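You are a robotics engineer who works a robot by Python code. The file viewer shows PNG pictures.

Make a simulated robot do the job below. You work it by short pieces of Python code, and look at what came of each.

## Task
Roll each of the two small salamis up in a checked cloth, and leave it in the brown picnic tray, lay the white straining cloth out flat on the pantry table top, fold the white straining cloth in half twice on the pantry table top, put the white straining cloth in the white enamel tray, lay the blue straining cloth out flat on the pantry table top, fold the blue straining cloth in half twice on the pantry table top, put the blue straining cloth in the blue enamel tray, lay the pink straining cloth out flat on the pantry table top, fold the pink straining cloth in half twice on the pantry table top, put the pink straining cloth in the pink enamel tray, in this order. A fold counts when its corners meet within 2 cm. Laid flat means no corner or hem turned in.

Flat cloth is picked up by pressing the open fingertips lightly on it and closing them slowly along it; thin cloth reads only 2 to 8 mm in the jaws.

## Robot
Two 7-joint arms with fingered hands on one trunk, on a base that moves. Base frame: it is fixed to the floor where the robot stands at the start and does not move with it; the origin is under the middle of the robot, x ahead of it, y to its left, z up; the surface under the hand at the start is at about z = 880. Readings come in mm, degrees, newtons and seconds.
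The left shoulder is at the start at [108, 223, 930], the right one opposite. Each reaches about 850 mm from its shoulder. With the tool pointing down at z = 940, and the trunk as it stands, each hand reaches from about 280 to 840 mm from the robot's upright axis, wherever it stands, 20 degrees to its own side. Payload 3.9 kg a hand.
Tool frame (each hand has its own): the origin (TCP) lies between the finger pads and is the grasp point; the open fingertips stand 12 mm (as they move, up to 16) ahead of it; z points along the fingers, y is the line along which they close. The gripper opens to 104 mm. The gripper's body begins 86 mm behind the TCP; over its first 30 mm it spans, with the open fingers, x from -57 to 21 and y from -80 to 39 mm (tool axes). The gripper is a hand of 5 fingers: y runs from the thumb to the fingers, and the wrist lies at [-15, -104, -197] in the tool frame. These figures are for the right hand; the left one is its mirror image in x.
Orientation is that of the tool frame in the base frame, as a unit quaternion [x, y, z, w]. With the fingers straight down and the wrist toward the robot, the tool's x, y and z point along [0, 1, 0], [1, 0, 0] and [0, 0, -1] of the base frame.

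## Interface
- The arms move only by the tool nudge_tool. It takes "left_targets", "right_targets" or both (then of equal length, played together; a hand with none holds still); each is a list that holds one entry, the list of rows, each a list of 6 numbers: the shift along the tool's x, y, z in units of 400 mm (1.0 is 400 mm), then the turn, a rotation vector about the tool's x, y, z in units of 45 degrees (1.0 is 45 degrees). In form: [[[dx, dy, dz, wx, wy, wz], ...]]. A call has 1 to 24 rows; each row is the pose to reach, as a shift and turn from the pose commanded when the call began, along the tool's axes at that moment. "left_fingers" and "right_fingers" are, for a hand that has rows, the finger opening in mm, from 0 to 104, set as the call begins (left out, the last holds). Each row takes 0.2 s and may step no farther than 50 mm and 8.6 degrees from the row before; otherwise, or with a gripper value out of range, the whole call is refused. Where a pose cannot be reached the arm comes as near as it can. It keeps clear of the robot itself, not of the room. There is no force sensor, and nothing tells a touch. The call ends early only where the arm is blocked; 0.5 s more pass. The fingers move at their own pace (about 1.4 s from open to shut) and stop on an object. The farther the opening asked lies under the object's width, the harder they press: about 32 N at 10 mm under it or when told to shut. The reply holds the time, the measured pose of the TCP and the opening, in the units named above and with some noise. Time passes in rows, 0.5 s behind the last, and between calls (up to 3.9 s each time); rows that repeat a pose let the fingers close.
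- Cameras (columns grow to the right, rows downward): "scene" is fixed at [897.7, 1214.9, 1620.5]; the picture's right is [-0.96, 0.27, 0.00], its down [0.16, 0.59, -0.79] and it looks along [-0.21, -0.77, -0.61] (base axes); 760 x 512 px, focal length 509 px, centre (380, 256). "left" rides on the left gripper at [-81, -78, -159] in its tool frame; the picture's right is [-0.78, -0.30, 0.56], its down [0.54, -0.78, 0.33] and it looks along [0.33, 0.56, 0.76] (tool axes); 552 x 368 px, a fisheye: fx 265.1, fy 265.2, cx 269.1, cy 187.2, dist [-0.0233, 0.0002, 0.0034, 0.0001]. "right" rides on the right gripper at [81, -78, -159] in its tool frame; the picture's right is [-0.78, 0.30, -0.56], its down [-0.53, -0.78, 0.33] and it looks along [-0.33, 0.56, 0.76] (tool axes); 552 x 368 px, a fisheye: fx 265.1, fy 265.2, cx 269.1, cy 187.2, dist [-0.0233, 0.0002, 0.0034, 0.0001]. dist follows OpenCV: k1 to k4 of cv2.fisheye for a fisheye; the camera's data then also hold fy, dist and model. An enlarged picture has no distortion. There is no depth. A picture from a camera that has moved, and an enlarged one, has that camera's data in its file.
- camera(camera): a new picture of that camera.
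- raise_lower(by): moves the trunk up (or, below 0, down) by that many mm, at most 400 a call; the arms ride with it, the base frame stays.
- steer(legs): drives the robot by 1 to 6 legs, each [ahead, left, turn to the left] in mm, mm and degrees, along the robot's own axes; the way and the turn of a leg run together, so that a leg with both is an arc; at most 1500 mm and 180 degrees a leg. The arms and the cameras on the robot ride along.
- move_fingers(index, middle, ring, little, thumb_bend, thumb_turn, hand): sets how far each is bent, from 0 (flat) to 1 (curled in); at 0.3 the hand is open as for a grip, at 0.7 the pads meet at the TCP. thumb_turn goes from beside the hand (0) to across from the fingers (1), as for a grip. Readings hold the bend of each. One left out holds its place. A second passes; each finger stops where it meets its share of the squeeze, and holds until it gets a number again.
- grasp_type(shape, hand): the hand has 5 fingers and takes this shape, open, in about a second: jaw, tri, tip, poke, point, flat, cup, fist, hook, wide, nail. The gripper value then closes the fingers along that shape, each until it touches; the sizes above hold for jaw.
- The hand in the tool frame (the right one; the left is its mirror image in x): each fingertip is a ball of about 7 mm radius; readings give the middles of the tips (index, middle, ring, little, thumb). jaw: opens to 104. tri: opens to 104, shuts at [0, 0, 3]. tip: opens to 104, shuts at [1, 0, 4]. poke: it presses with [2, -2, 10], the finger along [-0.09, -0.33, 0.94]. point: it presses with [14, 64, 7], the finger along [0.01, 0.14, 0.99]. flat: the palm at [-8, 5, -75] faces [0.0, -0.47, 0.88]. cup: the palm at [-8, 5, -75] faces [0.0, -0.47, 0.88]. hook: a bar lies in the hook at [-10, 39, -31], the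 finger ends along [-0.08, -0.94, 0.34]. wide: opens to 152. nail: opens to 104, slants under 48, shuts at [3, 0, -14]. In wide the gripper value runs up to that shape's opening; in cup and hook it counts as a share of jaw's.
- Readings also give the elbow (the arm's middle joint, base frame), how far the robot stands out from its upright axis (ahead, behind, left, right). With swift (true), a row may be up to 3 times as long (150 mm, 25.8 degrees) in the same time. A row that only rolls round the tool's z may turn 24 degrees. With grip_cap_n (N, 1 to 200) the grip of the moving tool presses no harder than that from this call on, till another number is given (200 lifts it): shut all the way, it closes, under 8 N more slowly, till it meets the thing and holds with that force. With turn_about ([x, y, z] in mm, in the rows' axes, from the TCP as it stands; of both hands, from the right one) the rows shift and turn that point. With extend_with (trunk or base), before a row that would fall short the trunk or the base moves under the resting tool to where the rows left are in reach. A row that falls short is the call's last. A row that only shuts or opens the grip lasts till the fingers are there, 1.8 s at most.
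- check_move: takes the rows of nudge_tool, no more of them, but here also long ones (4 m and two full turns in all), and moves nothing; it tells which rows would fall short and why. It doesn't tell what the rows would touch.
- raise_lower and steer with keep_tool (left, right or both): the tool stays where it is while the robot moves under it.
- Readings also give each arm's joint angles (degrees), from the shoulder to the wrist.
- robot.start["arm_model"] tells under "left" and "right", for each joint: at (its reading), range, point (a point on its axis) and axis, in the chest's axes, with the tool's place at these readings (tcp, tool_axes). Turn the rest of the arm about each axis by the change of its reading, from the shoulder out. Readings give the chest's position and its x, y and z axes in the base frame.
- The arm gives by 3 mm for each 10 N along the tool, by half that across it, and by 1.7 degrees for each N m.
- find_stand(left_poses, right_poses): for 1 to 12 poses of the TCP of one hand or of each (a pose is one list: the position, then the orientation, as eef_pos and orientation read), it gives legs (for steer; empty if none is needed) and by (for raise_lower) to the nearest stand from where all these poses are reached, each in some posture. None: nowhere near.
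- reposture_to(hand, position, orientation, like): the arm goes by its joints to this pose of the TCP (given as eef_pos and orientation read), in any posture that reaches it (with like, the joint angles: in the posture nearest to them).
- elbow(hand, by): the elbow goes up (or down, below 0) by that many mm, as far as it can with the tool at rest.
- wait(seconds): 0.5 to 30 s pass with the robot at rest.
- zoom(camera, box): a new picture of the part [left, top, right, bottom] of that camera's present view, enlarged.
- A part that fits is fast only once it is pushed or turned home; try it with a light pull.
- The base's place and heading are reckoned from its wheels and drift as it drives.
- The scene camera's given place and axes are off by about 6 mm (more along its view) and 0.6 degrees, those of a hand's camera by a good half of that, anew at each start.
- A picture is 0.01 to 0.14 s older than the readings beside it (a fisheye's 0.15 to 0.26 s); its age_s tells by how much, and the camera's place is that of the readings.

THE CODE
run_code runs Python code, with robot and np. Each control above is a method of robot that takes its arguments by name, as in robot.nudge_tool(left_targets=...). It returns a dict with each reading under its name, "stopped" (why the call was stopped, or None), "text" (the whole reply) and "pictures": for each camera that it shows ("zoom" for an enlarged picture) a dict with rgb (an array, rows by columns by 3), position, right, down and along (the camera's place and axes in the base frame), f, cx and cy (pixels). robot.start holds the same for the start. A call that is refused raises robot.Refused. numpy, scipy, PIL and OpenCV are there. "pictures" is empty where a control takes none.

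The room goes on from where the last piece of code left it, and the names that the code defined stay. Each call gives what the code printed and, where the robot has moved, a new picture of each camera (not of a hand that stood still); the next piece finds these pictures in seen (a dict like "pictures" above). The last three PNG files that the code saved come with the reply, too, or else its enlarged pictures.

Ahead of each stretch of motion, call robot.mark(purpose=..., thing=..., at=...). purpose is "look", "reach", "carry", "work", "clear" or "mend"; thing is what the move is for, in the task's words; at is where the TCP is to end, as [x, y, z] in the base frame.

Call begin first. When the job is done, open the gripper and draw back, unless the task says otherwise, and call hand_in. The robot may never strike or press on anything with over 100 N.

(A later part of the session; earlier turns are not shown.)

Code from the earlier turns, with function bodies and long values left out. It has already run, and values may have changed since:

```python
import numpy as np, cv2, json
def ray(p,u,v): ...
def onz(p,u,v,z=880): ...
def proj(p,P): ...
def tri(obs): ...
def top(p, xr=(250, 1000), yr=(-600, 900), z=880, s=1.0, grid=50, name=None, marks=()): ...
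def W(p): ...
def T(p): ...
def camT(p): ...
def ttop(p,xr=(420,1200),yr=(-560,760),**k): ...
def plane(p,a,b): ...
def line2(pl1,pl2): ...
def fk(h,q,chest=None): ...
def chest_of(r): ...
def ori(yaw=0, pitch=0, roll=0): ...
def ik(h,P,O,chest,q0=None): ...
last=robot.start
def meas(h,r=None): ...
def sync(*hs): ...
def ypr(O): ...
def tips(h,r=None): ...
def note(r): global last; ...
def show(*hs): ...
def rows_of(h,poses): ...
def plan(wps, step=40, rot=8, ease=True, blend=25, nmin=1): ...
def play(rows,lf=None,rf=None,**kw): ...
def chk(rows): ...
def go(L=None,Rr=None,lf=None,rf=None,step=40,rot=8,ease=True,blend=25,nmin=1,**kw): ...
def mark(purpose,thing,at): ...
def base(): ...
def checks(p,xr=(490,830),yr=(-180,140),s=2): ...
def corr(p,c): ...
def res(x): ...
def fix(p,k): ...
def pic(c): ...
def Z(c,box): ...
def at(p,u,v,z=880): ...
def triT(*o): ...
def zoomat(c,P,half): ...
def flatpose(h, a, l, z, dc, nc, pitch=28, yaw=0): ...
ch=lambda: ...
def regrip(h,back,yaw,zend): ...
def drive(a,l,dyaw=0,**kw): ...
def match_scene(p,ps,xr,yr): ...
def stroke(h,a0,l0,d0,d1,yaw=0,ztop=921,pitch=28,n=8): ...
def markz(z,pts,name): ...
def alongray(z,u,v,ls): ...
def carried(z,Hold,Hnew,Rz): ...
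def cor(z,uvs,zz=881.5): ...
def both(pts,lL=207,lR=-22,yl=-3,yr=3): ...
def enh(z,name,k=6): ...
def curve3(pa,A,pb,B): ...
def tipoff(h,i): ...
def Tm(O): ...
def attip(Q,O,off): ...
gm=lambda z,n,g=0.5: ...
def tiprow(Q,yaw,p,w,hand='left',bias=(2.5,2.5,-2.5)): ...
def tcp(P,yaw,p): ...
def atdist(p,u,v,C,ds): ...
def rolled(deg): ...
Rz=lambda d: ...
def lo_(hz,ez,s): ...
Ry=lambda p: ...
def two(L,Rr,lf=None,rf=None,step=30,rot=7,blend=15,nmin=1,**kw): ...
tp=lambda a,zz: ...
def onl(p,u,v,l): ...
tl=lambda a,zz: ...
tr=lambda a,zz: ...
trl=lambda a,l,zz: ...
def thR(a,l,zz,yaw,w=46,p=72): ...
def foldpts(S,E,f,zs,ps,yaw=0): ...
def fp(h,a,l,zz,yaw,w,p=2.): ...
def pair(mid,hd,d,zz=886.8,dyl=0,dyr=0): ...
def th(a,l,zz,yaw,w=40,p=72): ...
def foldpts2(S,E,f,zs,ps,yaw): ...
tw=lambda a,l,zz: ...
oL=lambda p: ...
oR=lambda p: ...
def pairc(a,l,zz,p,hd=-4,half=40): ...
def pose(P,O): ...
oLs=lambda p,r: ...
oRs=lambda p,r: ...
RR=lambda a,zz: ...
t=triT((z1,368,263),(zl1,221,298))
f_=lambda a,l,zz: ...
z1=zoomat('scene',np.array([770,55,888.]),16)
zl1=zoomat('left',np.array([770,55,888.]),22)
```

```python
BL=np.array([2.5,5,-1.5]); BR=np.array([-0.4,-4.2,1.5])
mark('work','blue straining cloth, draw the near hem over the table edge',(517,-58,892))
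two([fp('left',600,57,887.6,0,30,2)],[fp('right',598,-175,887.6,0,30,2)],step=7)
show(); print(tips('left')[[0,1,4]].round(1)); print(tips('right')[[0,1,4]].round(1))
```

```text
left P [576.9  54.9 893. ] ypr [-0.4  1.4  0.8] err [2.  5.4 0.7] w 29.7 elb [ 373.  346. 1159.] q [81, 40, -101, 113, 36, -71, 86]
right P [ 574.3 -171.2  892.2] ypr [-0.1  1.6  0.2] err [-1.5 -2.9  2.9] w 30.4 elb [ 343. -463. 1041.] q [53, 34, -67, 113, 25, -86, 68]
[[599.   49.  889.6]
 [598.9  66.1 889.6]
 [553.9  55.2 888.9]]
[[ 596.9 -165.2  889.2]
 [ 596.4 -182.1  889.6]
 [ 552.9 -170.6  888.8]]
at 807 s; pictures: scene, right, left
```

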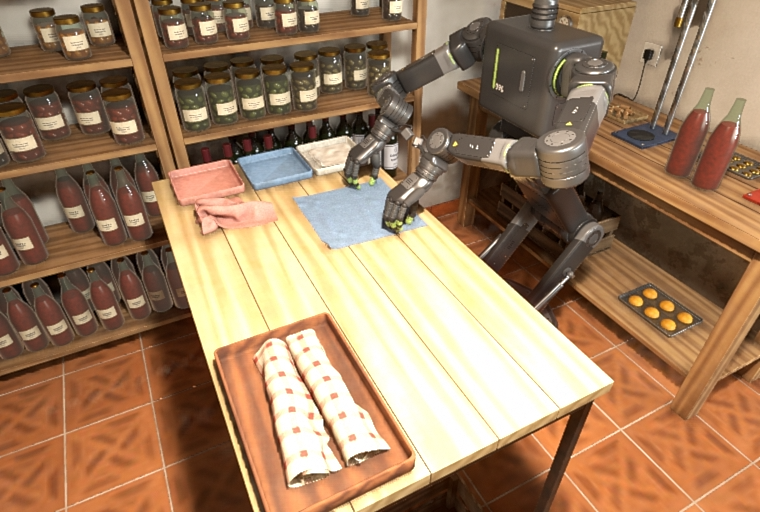

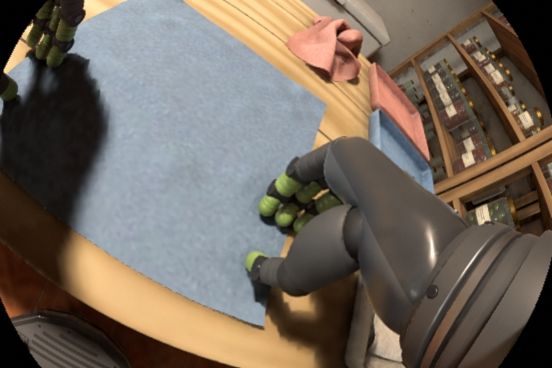

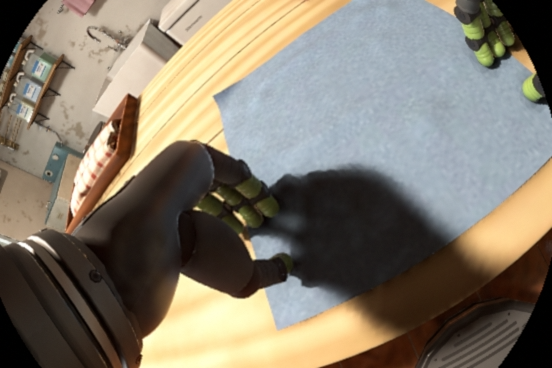

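```python
two([fp('left',543,57,887.4,0,30,2)],[fp('right',541,-175,887.0,0,30,2)],step=13)
show()
z=zoomat('scene',np.array([590,-60,885.]),70); gm(z,'z.png',0.9)
zl=zoomat('left',np.array([465,65,876.]),60); gm(zl,'zl.png',0.8)
zr=zoomat('right',np.array([465,-185,876.]),60); gm(zr,'zr.png',0.7)
```

```text
left P [519.4  54.3 893. ] ypr [-0.3  1.4  0.8] err [1.5 4.8 0.9] w 30.6 elb [ 362.  361. 1157.] q [80, 43, -103, 124, 32, -78, 92]
right P [ 517.2 -172.1  893.1] ypr [-0.1  1.6  0.2] err [-1.6 -3.8  4.4] w 30.4 elb [ 330. -475. 1035.] q [50, 36, -69, 124, 22, -92, 74]
at 808 s; pictures: scene, right, left, z.png, zl.png, zr.png
```

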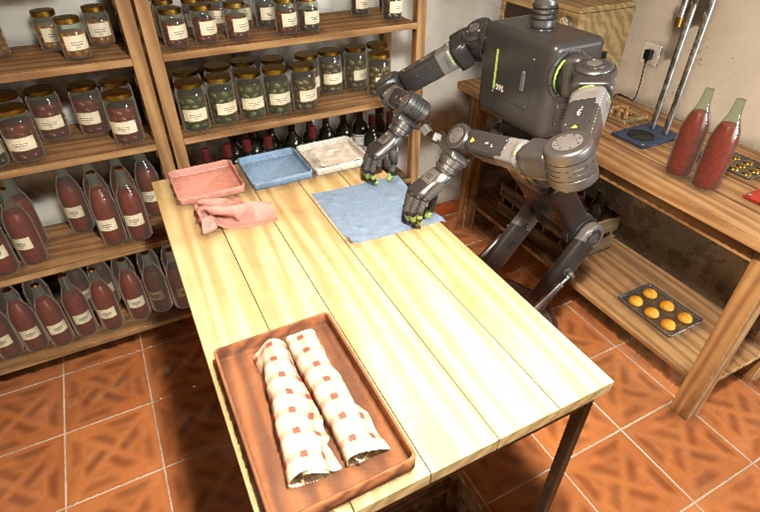

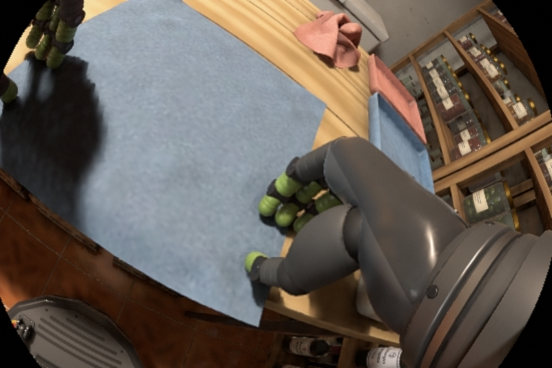

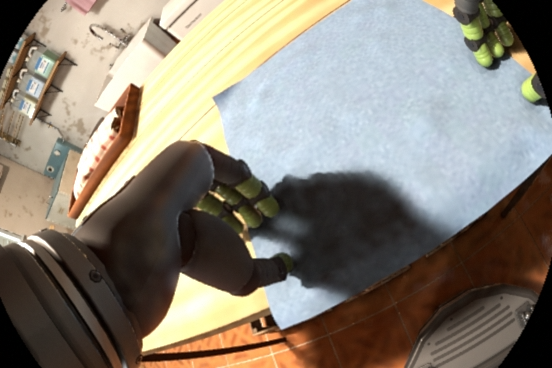

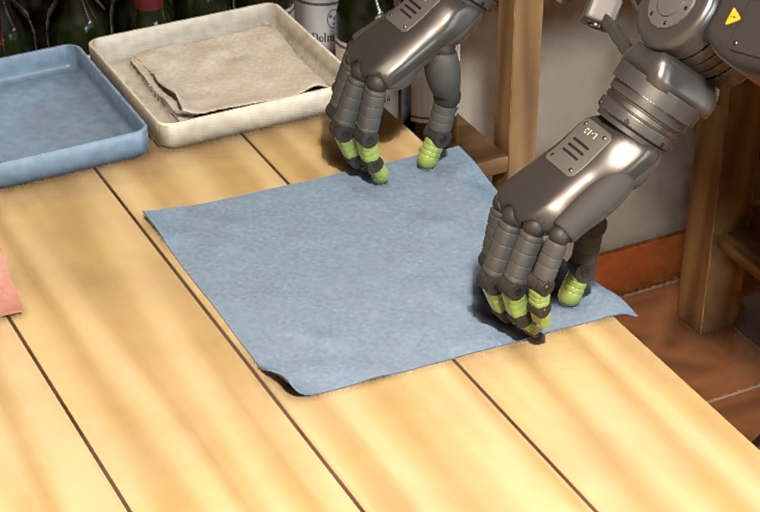

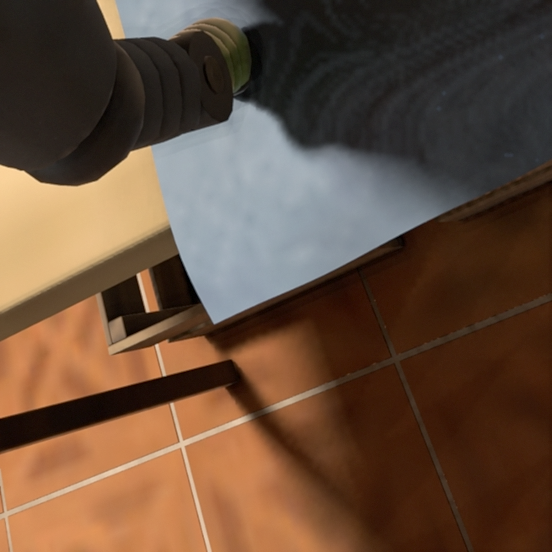

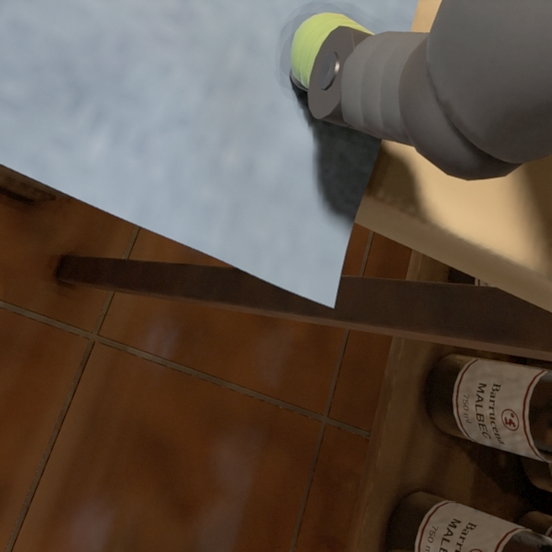

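```python
print('NL',triT((z,637,316),(zl,213,323)),'NR',cor(zr,[(335,307)],876),'edge',cor(zl,[(2,312),(168,227)],880).tolist(),cor(zr,[(366,193),(550,285)],880).tolist())
BL=np.array([3,3.5,-1]); BR=np.array([-1,-3.8,1])
YL=-8;YR=8
mark('reach','blue straining cloth, near corners',(464,-60,890))
two([((518,56,915),ori(0,4)),((470,60,930),ori(-4,38)),((432,62,897),ori(YL,66)),th(432,60,850,YL),th(460,59,852,YL)],
    [((516,-173,915),ori(0,4)),((470,-178,930),ori(4,38)),((432,-182,897),ori(YR,66)),th(434,-179,850,YR),th(462,-178,852,YR)],lf=40,rf=40,step=22,rot=7.5,blend=8)
show(); print(tips('left')[4].round(1),tips('right')[4].round(1))
z=zoomat('scene',np.array([470,60,878.]),22); gm(z,'z.png',0.9)
zl=zoomat('left',np.array([460,60,875.]),60); gm(zl,'zl.png',0.6)
zr=zoomat('right',np.array([460,-180,875.]),60); gm(zr,'zr.png',0.6)
```

```text
NL (array([453.1,  82.3, 874.6]), [0.6, 0.6]) NR [[ 456.8 -199.1]] edge [[471.0, 133.9], [471.8, 83.4]] [[478.1, -196.5], [477.6, -251.2]]
left P [463.4  61.6 880.7] ypr [-8.1 71.2  0.6] err [1.  6.8 0.6] w 38.9 elb [ 259.  364. 1009.] q [38, 44, -112, 111, -84, -96, 118]
right P [ 466.7 -176.1  881.3] ypr [ 7.8 72.1  0.3] err [-1.7 -2.6  3.2] w 39.4 elb [ 242. -490.  976.] q [30, 40, -100, 109, -87, -90, 115]
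[457.2  62.1 852.4] [ 460.6 -177.   853.5]
at 812 s; pictures: scene, right, left, z.png, zl.png, zr.png
```

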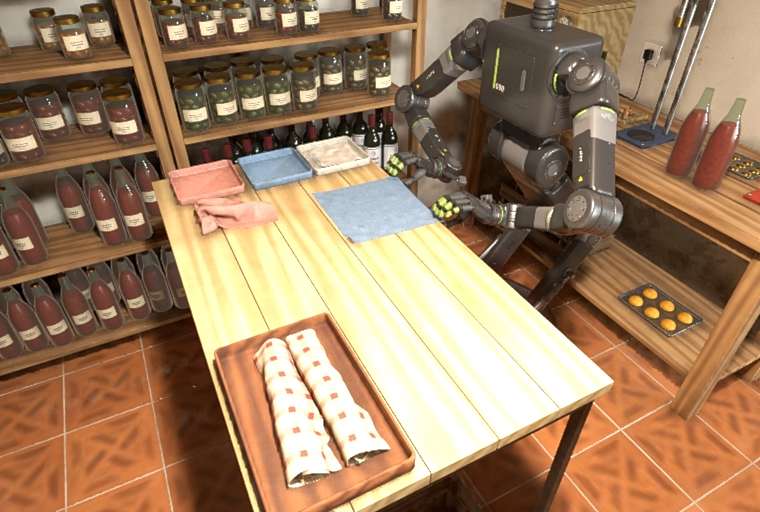

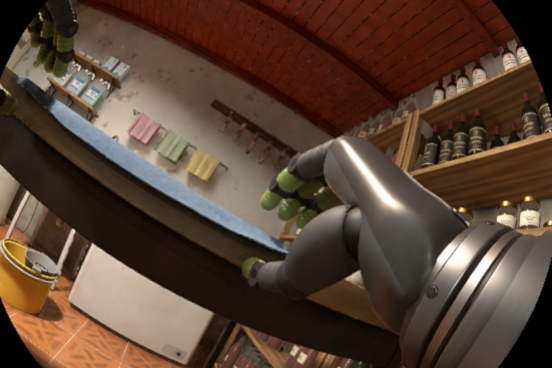

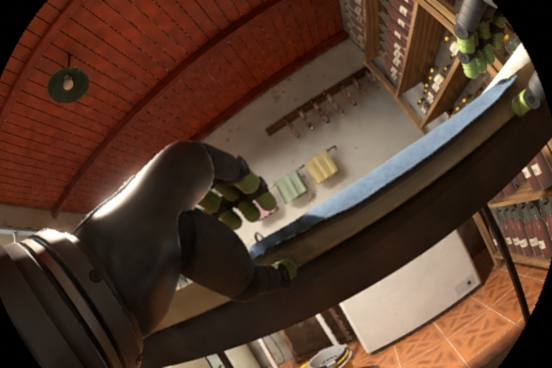

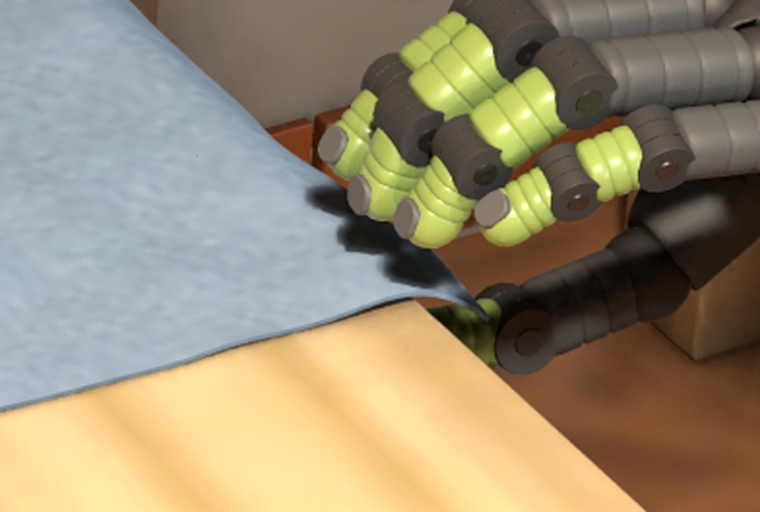

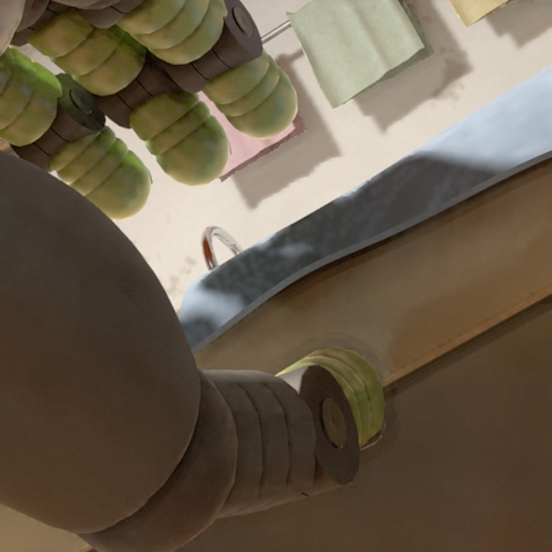

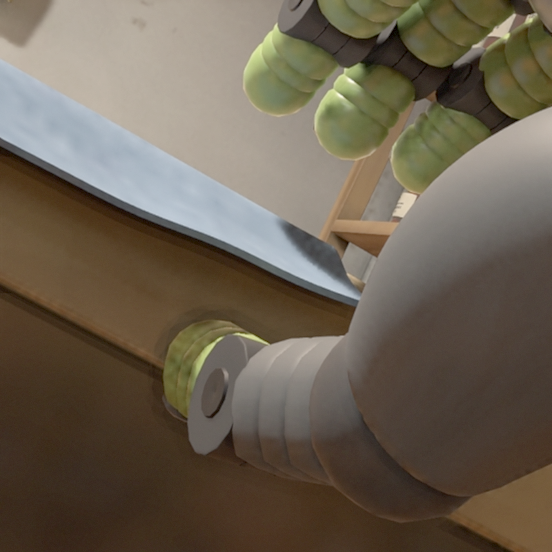

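```python
BL=np.array([1,6.5,0.5]); BR=np.array([-1.7,-2.8,3])
two([th(462.5,62,856,YL),th(462.5,64,867,YL)],[th(465,-179,856,YR),th(465,-182,867,YR)],step=7,blend=2)
show(); print(tips('left')[4].round(1),tips('right')[4].round(1))
two([((466,63,893),ori(YL,72))],[((468,-181,893),ori(YR,72))],lf=0,rf=0,grip_cap_n=14,nmin=6)
show(); print(tips('left').round(1)); print(tips('right').round(1))
z=zoomat('scene',np.array([590,-60,885.]),70); gm(z,'z.png',0.9)
zl=zoomat('left',np.array([460,60,885.]),45); gm(zl,'zl.png',0.6)
zr=zoomat('right',np.array([460,-180,885.]),45); gm(zr,'zr.png',0.6)
```

```text
left P [468.9  62.9 892.7] ypr [-8.1 71.   0.7] err [ 2.   6.1 -0.9] w 38.9 elb [ 261.  369. 1016.] q [40, 45, -111, 113, -83, -94, 117]
right P [ 471.  -183.   893.9] ypr [ 7.8 72.1  0.3] err [-1.1 -4.5  2.8] w 39.4 elb [ 242. -503.  989.] q [30, 42, -100, 112, -87, -89, 114]
[462.7  63.5 864.4] [ 464.9 -183.9  866.1]
left P [463.1  61.8 892.3] ypr [-8.1 71.1  0.6] err [-1.9  5.3 -0.2] w 0.0 elb [ 259.  368. 1014.] q [39, 45, -112, 113, -83, -94, 117]
right P [ 465.8 -181.8  892.2] ypr [ 7.7 71.9  0.3] err [-3.9 -3.6  2.2] w 0.0 elb [ 240. -497.  984.] q [30, 42, -100, 112, -87, -89, 114]
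[[467.1  56.2 893.3]
 [467.7  72.  890.9]
 [468.8  89.1 891.8]
 [458.5 106.6 899.1]
 [463.8  61.7 883.1]]
[[ 469.5 -175.2  893.7]
 [ 472.1 -192.6  891.2]
 [ 468.9 -209.6  891.2]
 [ 461.4 -226.   896.9]
 [ 468.6 -183.7  882.8]]
at 816 s; pictures: scene, right, left, z.png, zl.png, zr.png
```

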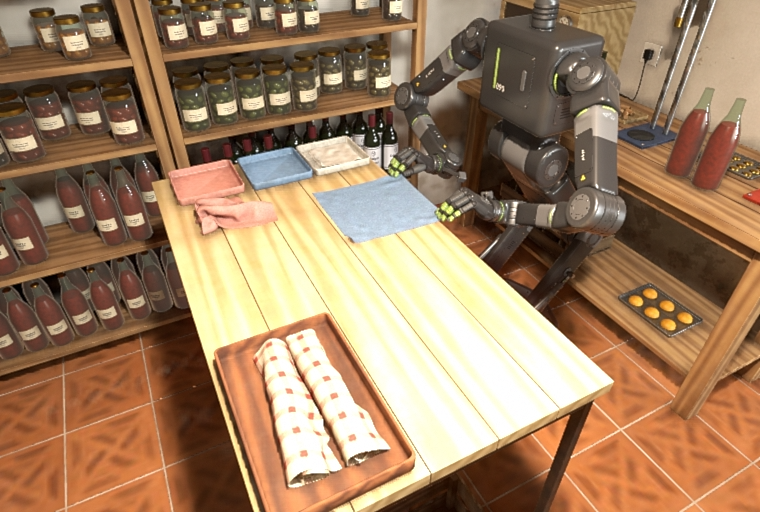

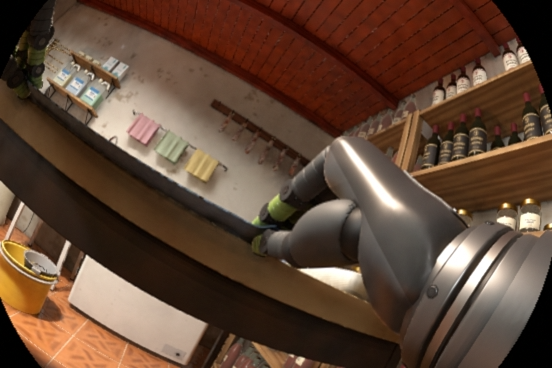

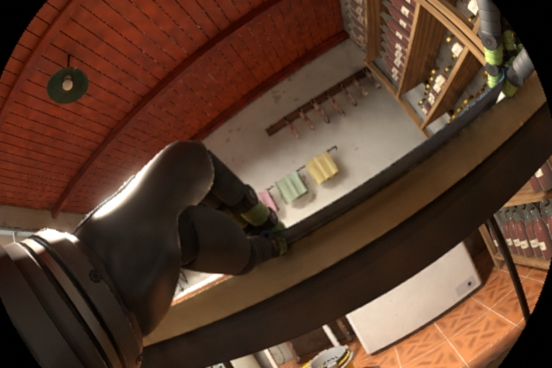

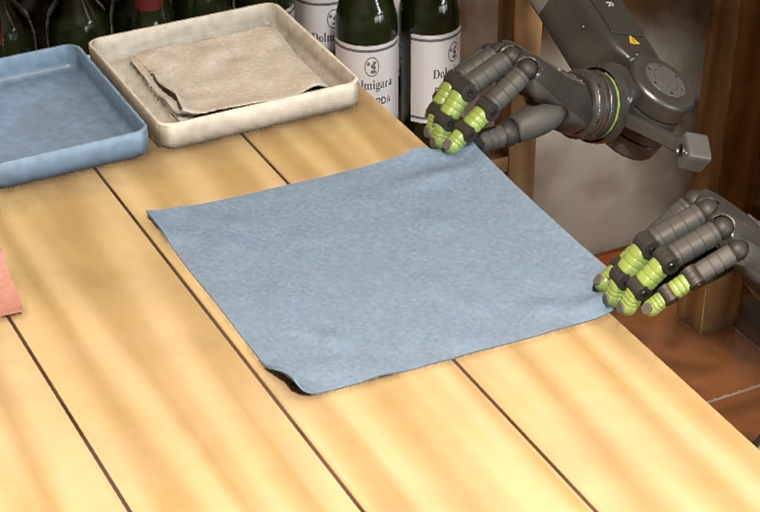

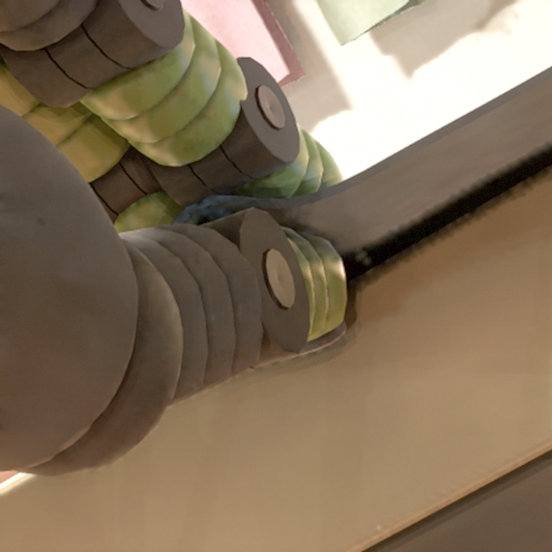

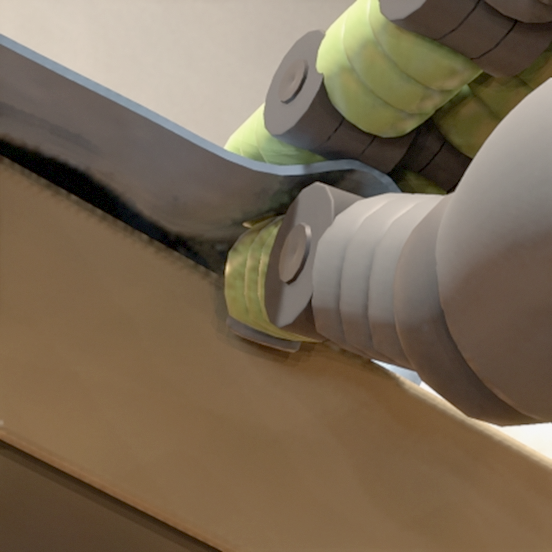

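```python
far=cor(z,[(289,398),(147,212)],882); print('far',far.tolist(),'hem pts',cor(z,[(600,317),(440,362),(420,151),(290,184)],882).tolist())
BL=np.array([2.5,4.5,-0.8]); BR=np.array([-1.3,-4,1.8])
SL,EL=(461,61.5),(far[0][0]-23,far[0][1]-4-17); SR,ER=(464,-181.5),(far[1][0]-22,far[1][1]+2+16)
print(EL,ER)
f=[0.02,0.18,0.46,0.75,0.86]; zs=[915,954,966,941,926]; ps=[62,38,8,-10,-15]
Lw=foldpts2(SL,EL,f,zs,ps,YL); Rw=foldpts2(SR,ER,f,zs,ps,YR)
rows=plan({'left':[(p-BL,o) for p,o in Lw],'right':[(p-BR,o) for p,o in Rw]},17,6.5,True,15); print(chk(rows)[:30],len(rows['left']))
```

```text
far [[723.1, 70.1], [720.7, -204.4]] hem pts [[484.6, 80.5], [612.8, 78.6], [486.1, -195.8], [603.5, -194.2]]
(np.float64(700.1), np.float64(49.099999999999994)) (np.float64(698.7), np.float64(-186.4))
every row is in reach
left fin 17
at 816 s; pictures: scene
```

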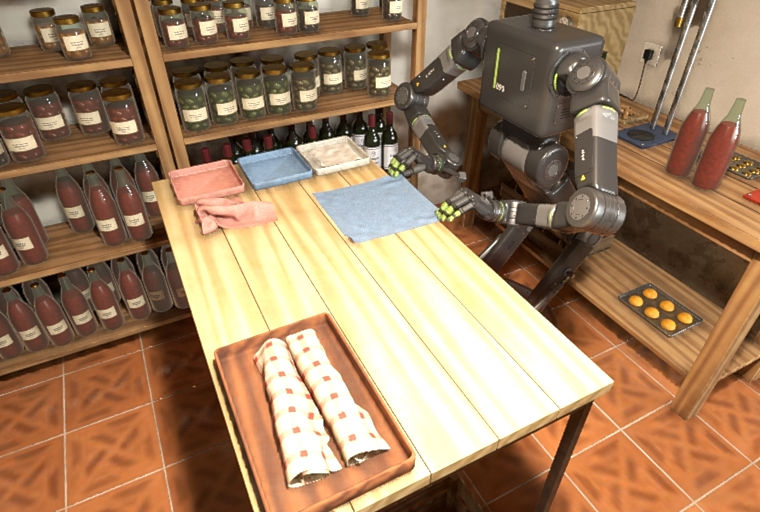

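```python
EL=(700,57.5); ER=(700,-184.5)
mark('work','blue straining cloth, first fold',(700,-63,903))
two(foldpts2(SL,EL,f,zs,ps,YL),foldpts2(SR,ER,f,zs,ps,YR),step=17,rot=6.5,blend=15)
show()
z=zoomat('scene',np.array([650,-60,890.]),60); gm(z,'z.png',0.9)
pl=pic('left'); pr=pic('right')
```

```text
left P [666.8  58.1 923.7] ypr [ -0.8 -15.6  -7. ] err [ 2.7  4.6 -3.1] w 0.0 elb [ 398.  304. 1163.] q [81, 32, -87, 79, 71, -67, 50]
right P [ 668.3 -183.5  925.7] ypr [  0.3 -15.4   8.2] err [ 0.1 -3.4  1.5] w 0.0 elb [ 397. -440. 1116.] q [71, 29, -70, 80, 61, -75, 49]
at 820 s; pictures: scene, right, left, z.png
```

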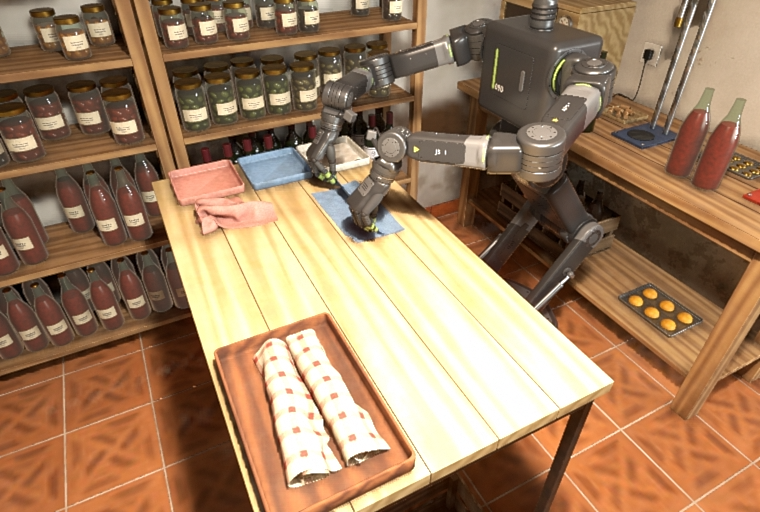

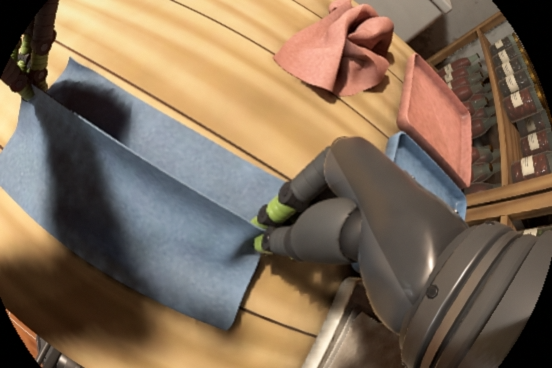

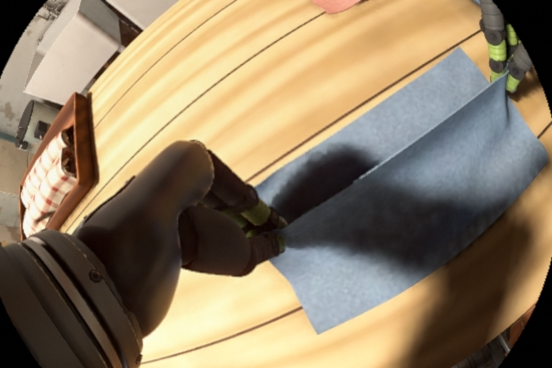

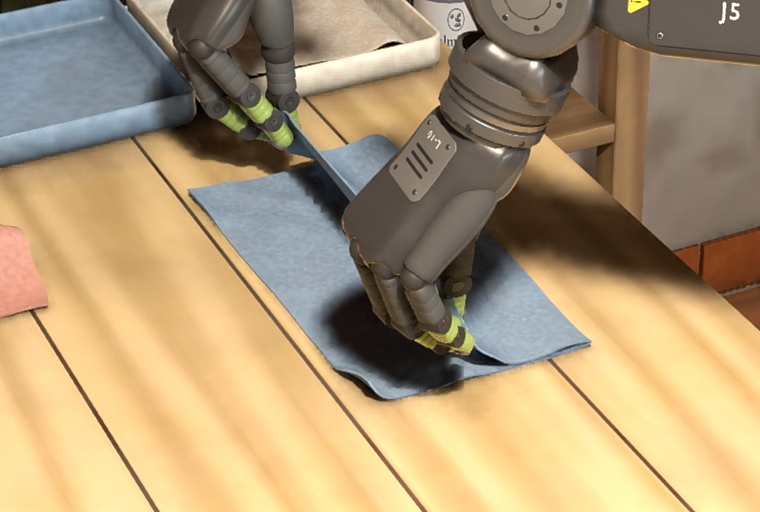

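```python
print('FL tip',triT((z,364,383),(pr,71,56)),'FR',triT((z,188,189),(pl,458,46)))
print('foldL',triT((z,591,343),(pl,317,334)),'foldR',triT((z,384,136),(pr,228,330)))
```

```text
FL tip (array([718.8,  66.8, 894.6]), [0.6, 0.6]) FR (array([ 727.9, -195.3,  889. ]), [0.5, 0.5])
foldL (array([572.8,  74. , 881.8]), [0.0, 0.0]) foldR (array([ 582. , -205.7,  886.3]), [1.5, 1.5])
at 820 s; pictures: none, as the robot has not moved
```

```python
BL=np.array([2.7,4.6,-2.5]); BR=np.array([0,-3.6,1.5])
oL=lambda p:Ry(p-72)@ori(YL,72); oR=lambda p:Ry(p-72)@ori(YR,72)
two([((687,58,913),oL(-17)),((701,58,903),oL(-18))],[((689,-183,913),oR(-17)),((704,-182.5,903),oR(-18))],step=10,blend=5)
show()
z=zoomat('scene',np.array([650,-60,890.]),60); gm(z,'z.png',0.8)
pl=pic('left'); pr=pic('right')
```

```text
left P [700.3  60.3 903. ] ypr [ -0.1 -18.8  -6.9] err [ 2.   6.9 -2.5] w 0.0 elb [ 412.  271. 1151.] q [80, 25, -86, 63, 75, -66, 41]
right P [ 703.  -182.7  903.6] ypr [  0.1 -17.9   8.3] err [-1.  -3.8  2.1] w 0.0 elb [ 410. -403. 1113.] q [72, 22, -70, 64, 63, -72, 40]
at 823 s; pictures: scene, right, left, z.png
```

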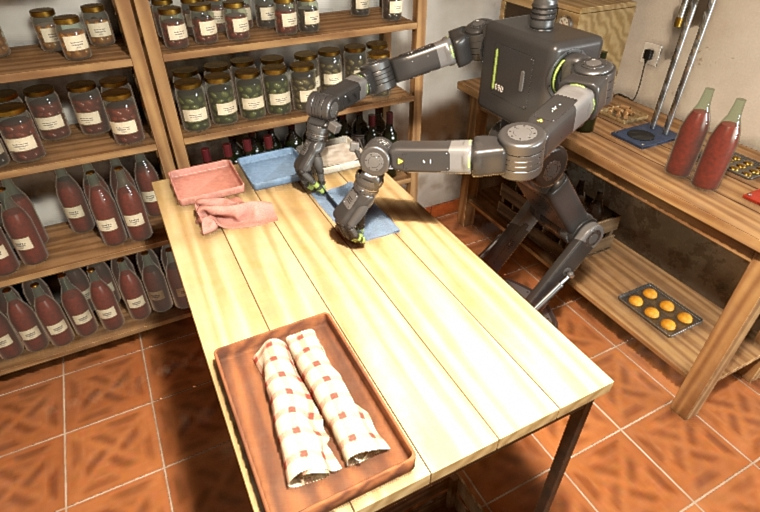

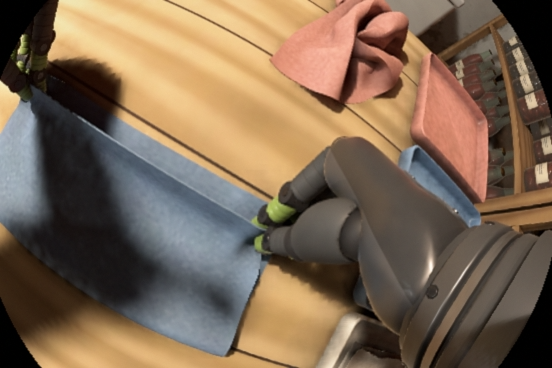

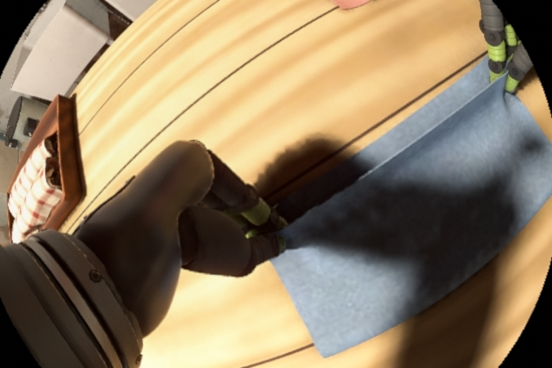

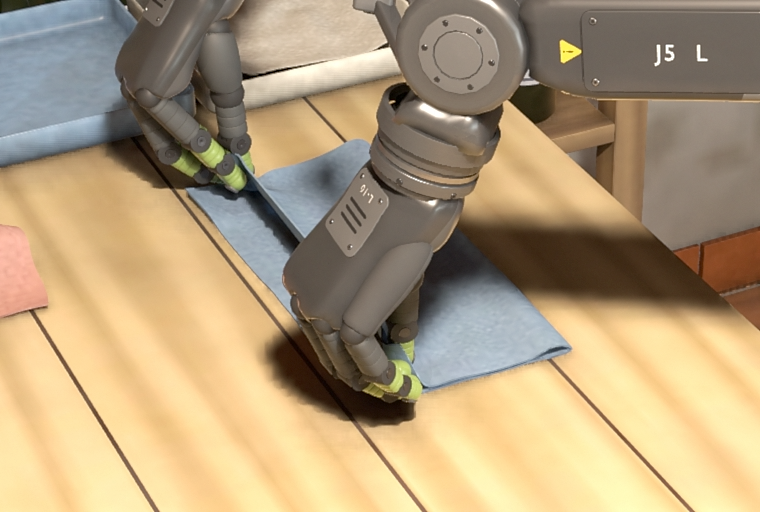

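```python
fl=triT((z,571,349),(pl,325,358)); fr=triT((z,362,141),(pr,227,356)); print(fl,fr,cor(z,[(187,189)],888))
BL=np.array([2.2,6,-2.5]); BR=np.array([-0.8,-3.8,2])
two([((702,56,902),oL(-20))],[((704,-180,902),oR(-20))],step=5)
z=zoomat('scene',np.array([680,-100,890.]),40); gm(z,'z.png',0.8)
zl=zoomat('left',np.array([700,-60,895.]),90); gm(zl,'zl.png',0.7)
```

```text
(array([585.6,  74.4, 882.3]), [1.0, 1.0]) (array([ 596.6, -209.1,  884.2]), [1.0, 1.0]) [[ 727.9 -196.2]]
at 824 s; pictures: scene, left, z.png, zl.png
```

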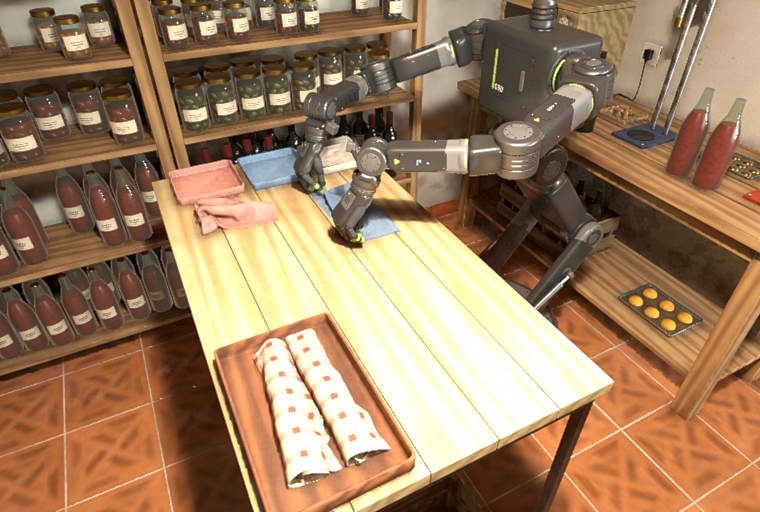

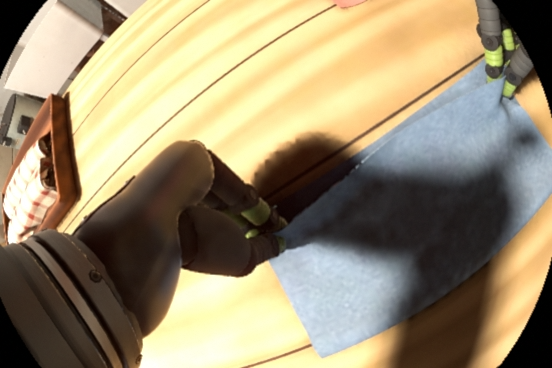

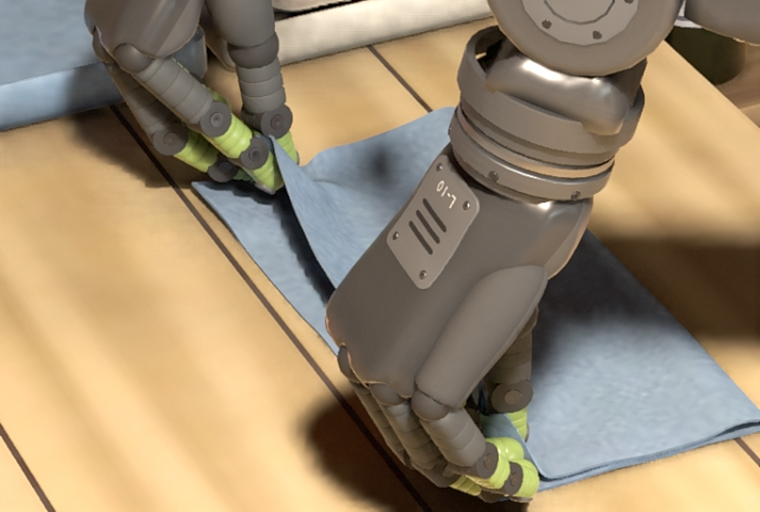

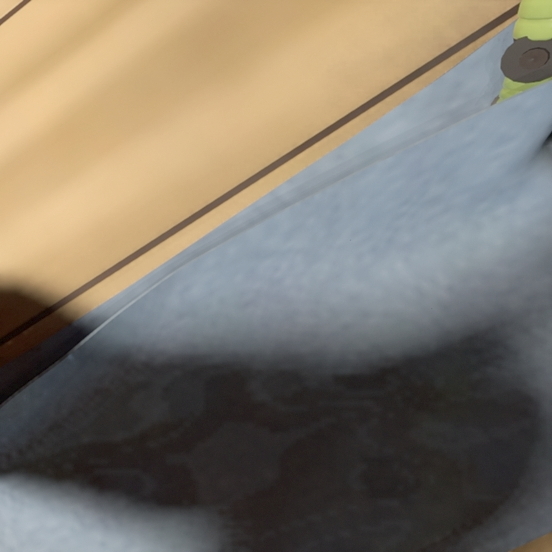

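```python
mark('clear','blue straining cloth',(750,-62,945))
two([((703,57,902),oL(-17))],[((705,-181,902),oR(-17))],lf=22,rf=22,nmin=2)
two([((722,58,900.5),oL(-9)),((748,60,899.5),oL(-3)),((752,66,945),ori(-3,2))],[((723,-182,900.5),oR(-9)),((750,-184,899.5),oR(-3)),((750,-182,945),ori(4,2))],step=14,blend=6)
show()
z=zoomat('scene',np.array([660,-60,890.]),58); gm(z,'z.png',0.9)
zl=zoomat('left',np.array([705,60,885.]),60); gm(zl,'zl.png',0.7)
zr=zoomat('right',np.array([705,-185,885.]),60); gm(zr,'zr.png',0.7)
```

```text
left P [751.5  63.4 945.5] ypr [-2.9  1.4  0.6] err [ 1.7  3.4 -2. ] w 20.5 elb [ 413.  279. 1169.] q [83, 26, -90, 71, 55, -58, 51]
right P [ 750.6 -183.4  943.2] ypr [3.6 2.  0.2] err [-0.2 -5.2  0.2] w 21.1 elb [ 411. -408. 1129.] q [74, 24, -74, 72, 45, -65, 48]
at 827 s; pictures: scene, right, left, z.png, zl.png, zr.png
```

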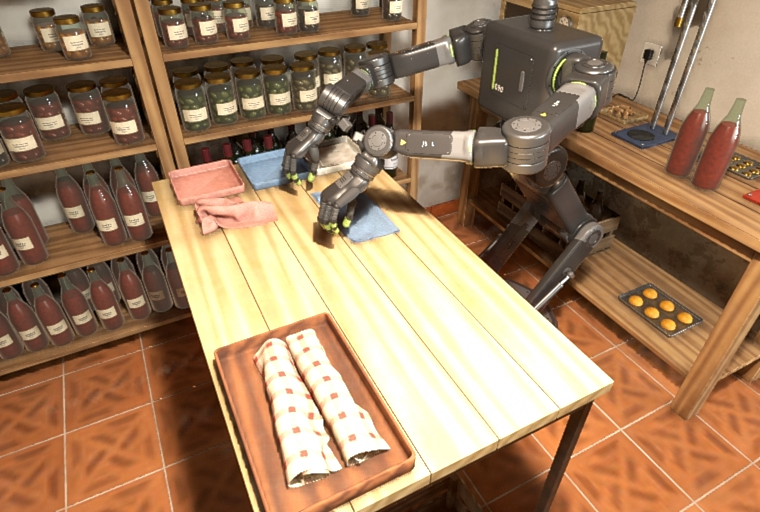

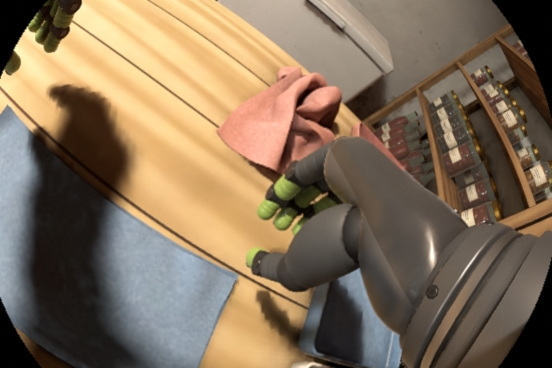

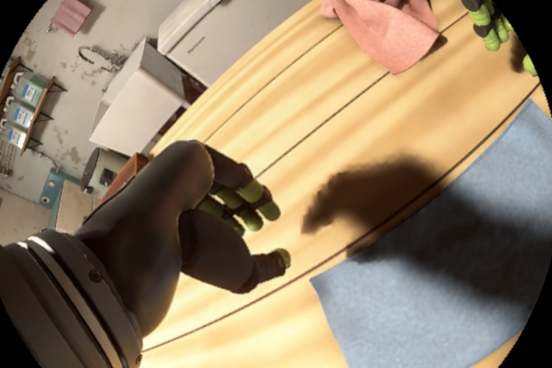

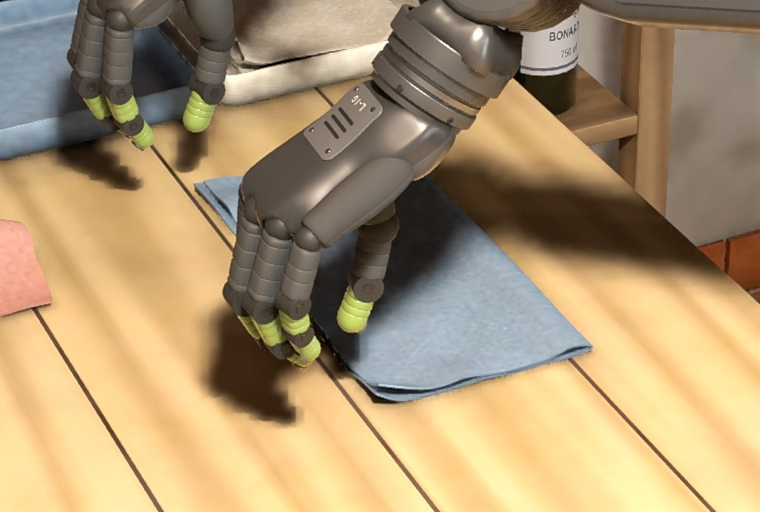

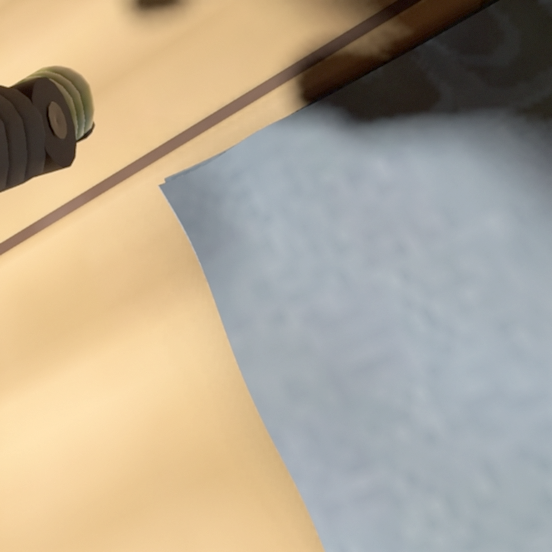

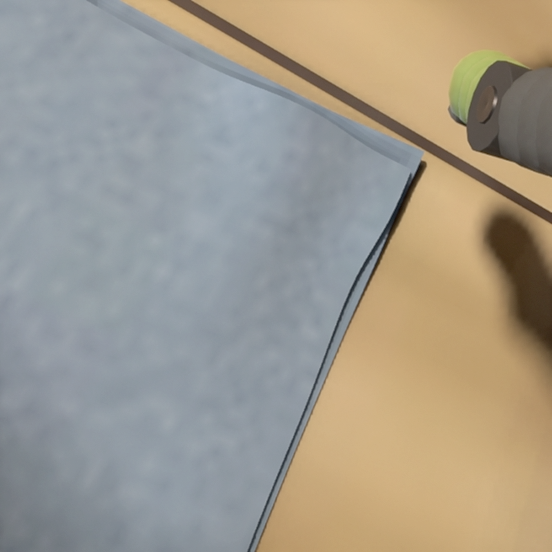

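```python
print(cor(z,[(591,349),(380,398),(195,186)],883).tolist())
c0=np.array([658,-63.]); hd0=91.3
def turnpose(c,hd,zz,dl=90,dr=72):
    u=np.array([np.cos(np.radians(hd)),np.sin(np.radians(hd))])
    return (np.r_[c+u*dl,zz+3.6],ori(hd-81,2)),(np.r_[c-u*dr,zz+3.3],ori(hd-11,2.5))
BL=np.array([2,4.5,-1.8]); BR=np.array([-0.5,-5,0.8])
a1,b1=turnpose(c0,hd0,918); a2,b2=turnpose(c0,hd0,897)
mark('reach','blue straining cloth, folded strip',(658,-54,895))
two([((700,50,940),ori(4,2)),a1,a2],[((705,-165,940),ori(40,2)),b1,b2],lf=50,rf=30,step=22,rot=7.5,blend=8)
show(); print(tips('left')[[0,1,4]].round(1)); print(tips('right')[[0,1,4]].round(1))
```

```text
[[588.4, 76.1], [716.8, 65.3], [726.8, -200.6]]
left P [655.9  28.9 898.6] ypr [10.   1.4  1. ] err [ 2.   6.4 -3.8] w 48.7 elb [ 407.  285. 1146.] q [79, 28, -94, 93, 40, -75, 84]
right P [ 658.9 -134.3  901.4] ypr [80.1  3.   0.2] err [-1.3 -4.3  1.9] w 28.3 elb [ 400. -416. 1097.] q [68, 25, -69, 66, 96, -63, -50]
[[689.3  29.5 895.4]
 [686.2  45.1 895.7]
 [622.9  23.2 893.9]]
[[ 656.4 -111.3  899.1]
 [ 673.4 -114.1  898.4]
 [ 655.  -157.   896.5]]
at 830 s; pictures: scene, right, left
```

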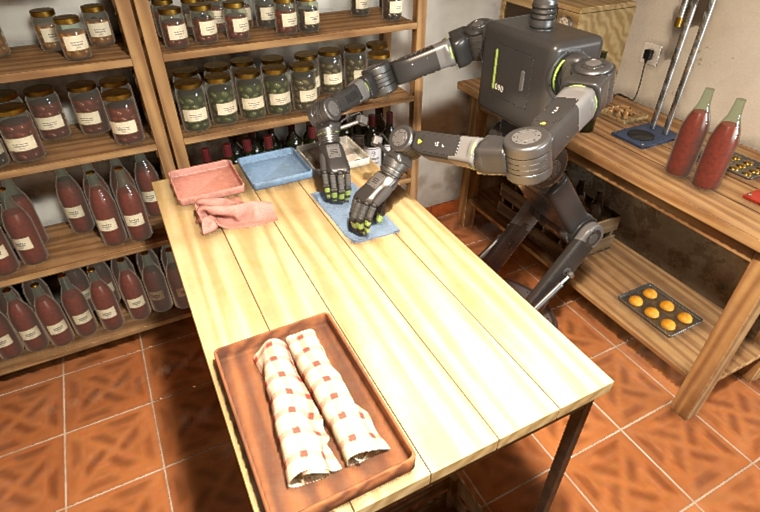

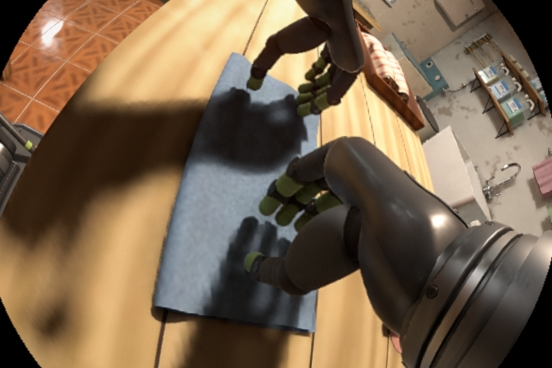

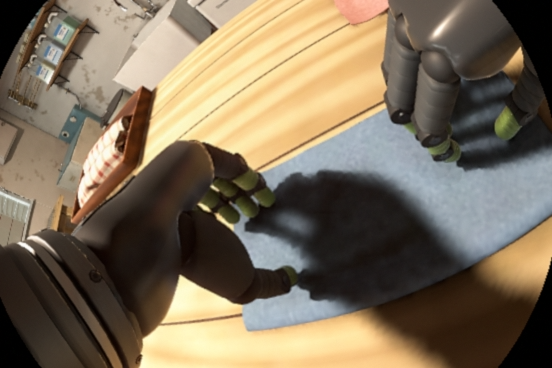

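```python
BL=np.array([2,5,-2]); BR=np.array([-1,-4.5,1.6])
mark('work','blue straining cloth, turn the strip end-on to the table edge',(525,-65,892))
a2,b2=turnpose(c0,hd0,887.4); two([a2],[b2],step=6); show()
ok=last and meas('left')[0][2]-a2[0][2]>0.8 and meas('right')[0][2]-b2[0][2]>0.8; print(ok)
if ok:
    Ls=[];Rs=[]
    for c,hd in [((654,-63),72),((644,-64),48),((626,-65),24),((598,-65),0)]:
        a_,b_=turnpose(np.array(c,float),hd,887.4,91,73); Ls.append(a_); Rs.append(b_)
    two(Ls,Rs,step=10,rot=5.5); show(); print(tips('left')[[0,1,4]].round(1)); print(tips('right')[[0,1,4]].round(1))
    z=zoomat('scene',np.array([590,-65,890.]),55); gm(z,'z.png',0.9)
    zr=zoomat('right',np.array([470,-65,880.]),125); gm(zr,'zr.png',0.6)
```

```text
left P [655.4  25.9 894.8] ypr [10.   1.5  0.7] err [1.5 4.  1.8] w 50.0 elb [ 404.  286. 1142.] q [78, 28, -94, 92, 39, -74, 84]
right P [ 659.9 -134.6  894.8] ypr [80.   2.9 -0. ] err [-0.7 -4.1  5.7] w 28.8 elb [ 402. -416. 1096.] q [67, 24, -69, 65, 96, -62, -51]
True
left P [688.9 -64.1 892.1] ypr [-80.9   0.7  -0.2] err [ 1.9  5.9 -0.9] w 49.9 elb [ 429.  195. 1127.] q [76, 12, -81, 46, 106, -60, -56]
right P [525.  -63.4 893.2] ypr [-11.2   2.1   0.5] err [-1.  -2.9  4.1] w 30.3 elb [ 377. -352. 1021.] q [54, 14, -76, 109, 16, -106, 87]
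[[689.  -97.5 888.6]
 [704.7 -94.6 888.5]
 [683.3 -32.1 888.3]]
[[547.9 -61.4 890.6]
 [544.8 -78.4 889.8]
 [502.3 -59.  888.6]]
at 835 s; pictures: scene, right, left, z.png, zr.png
```

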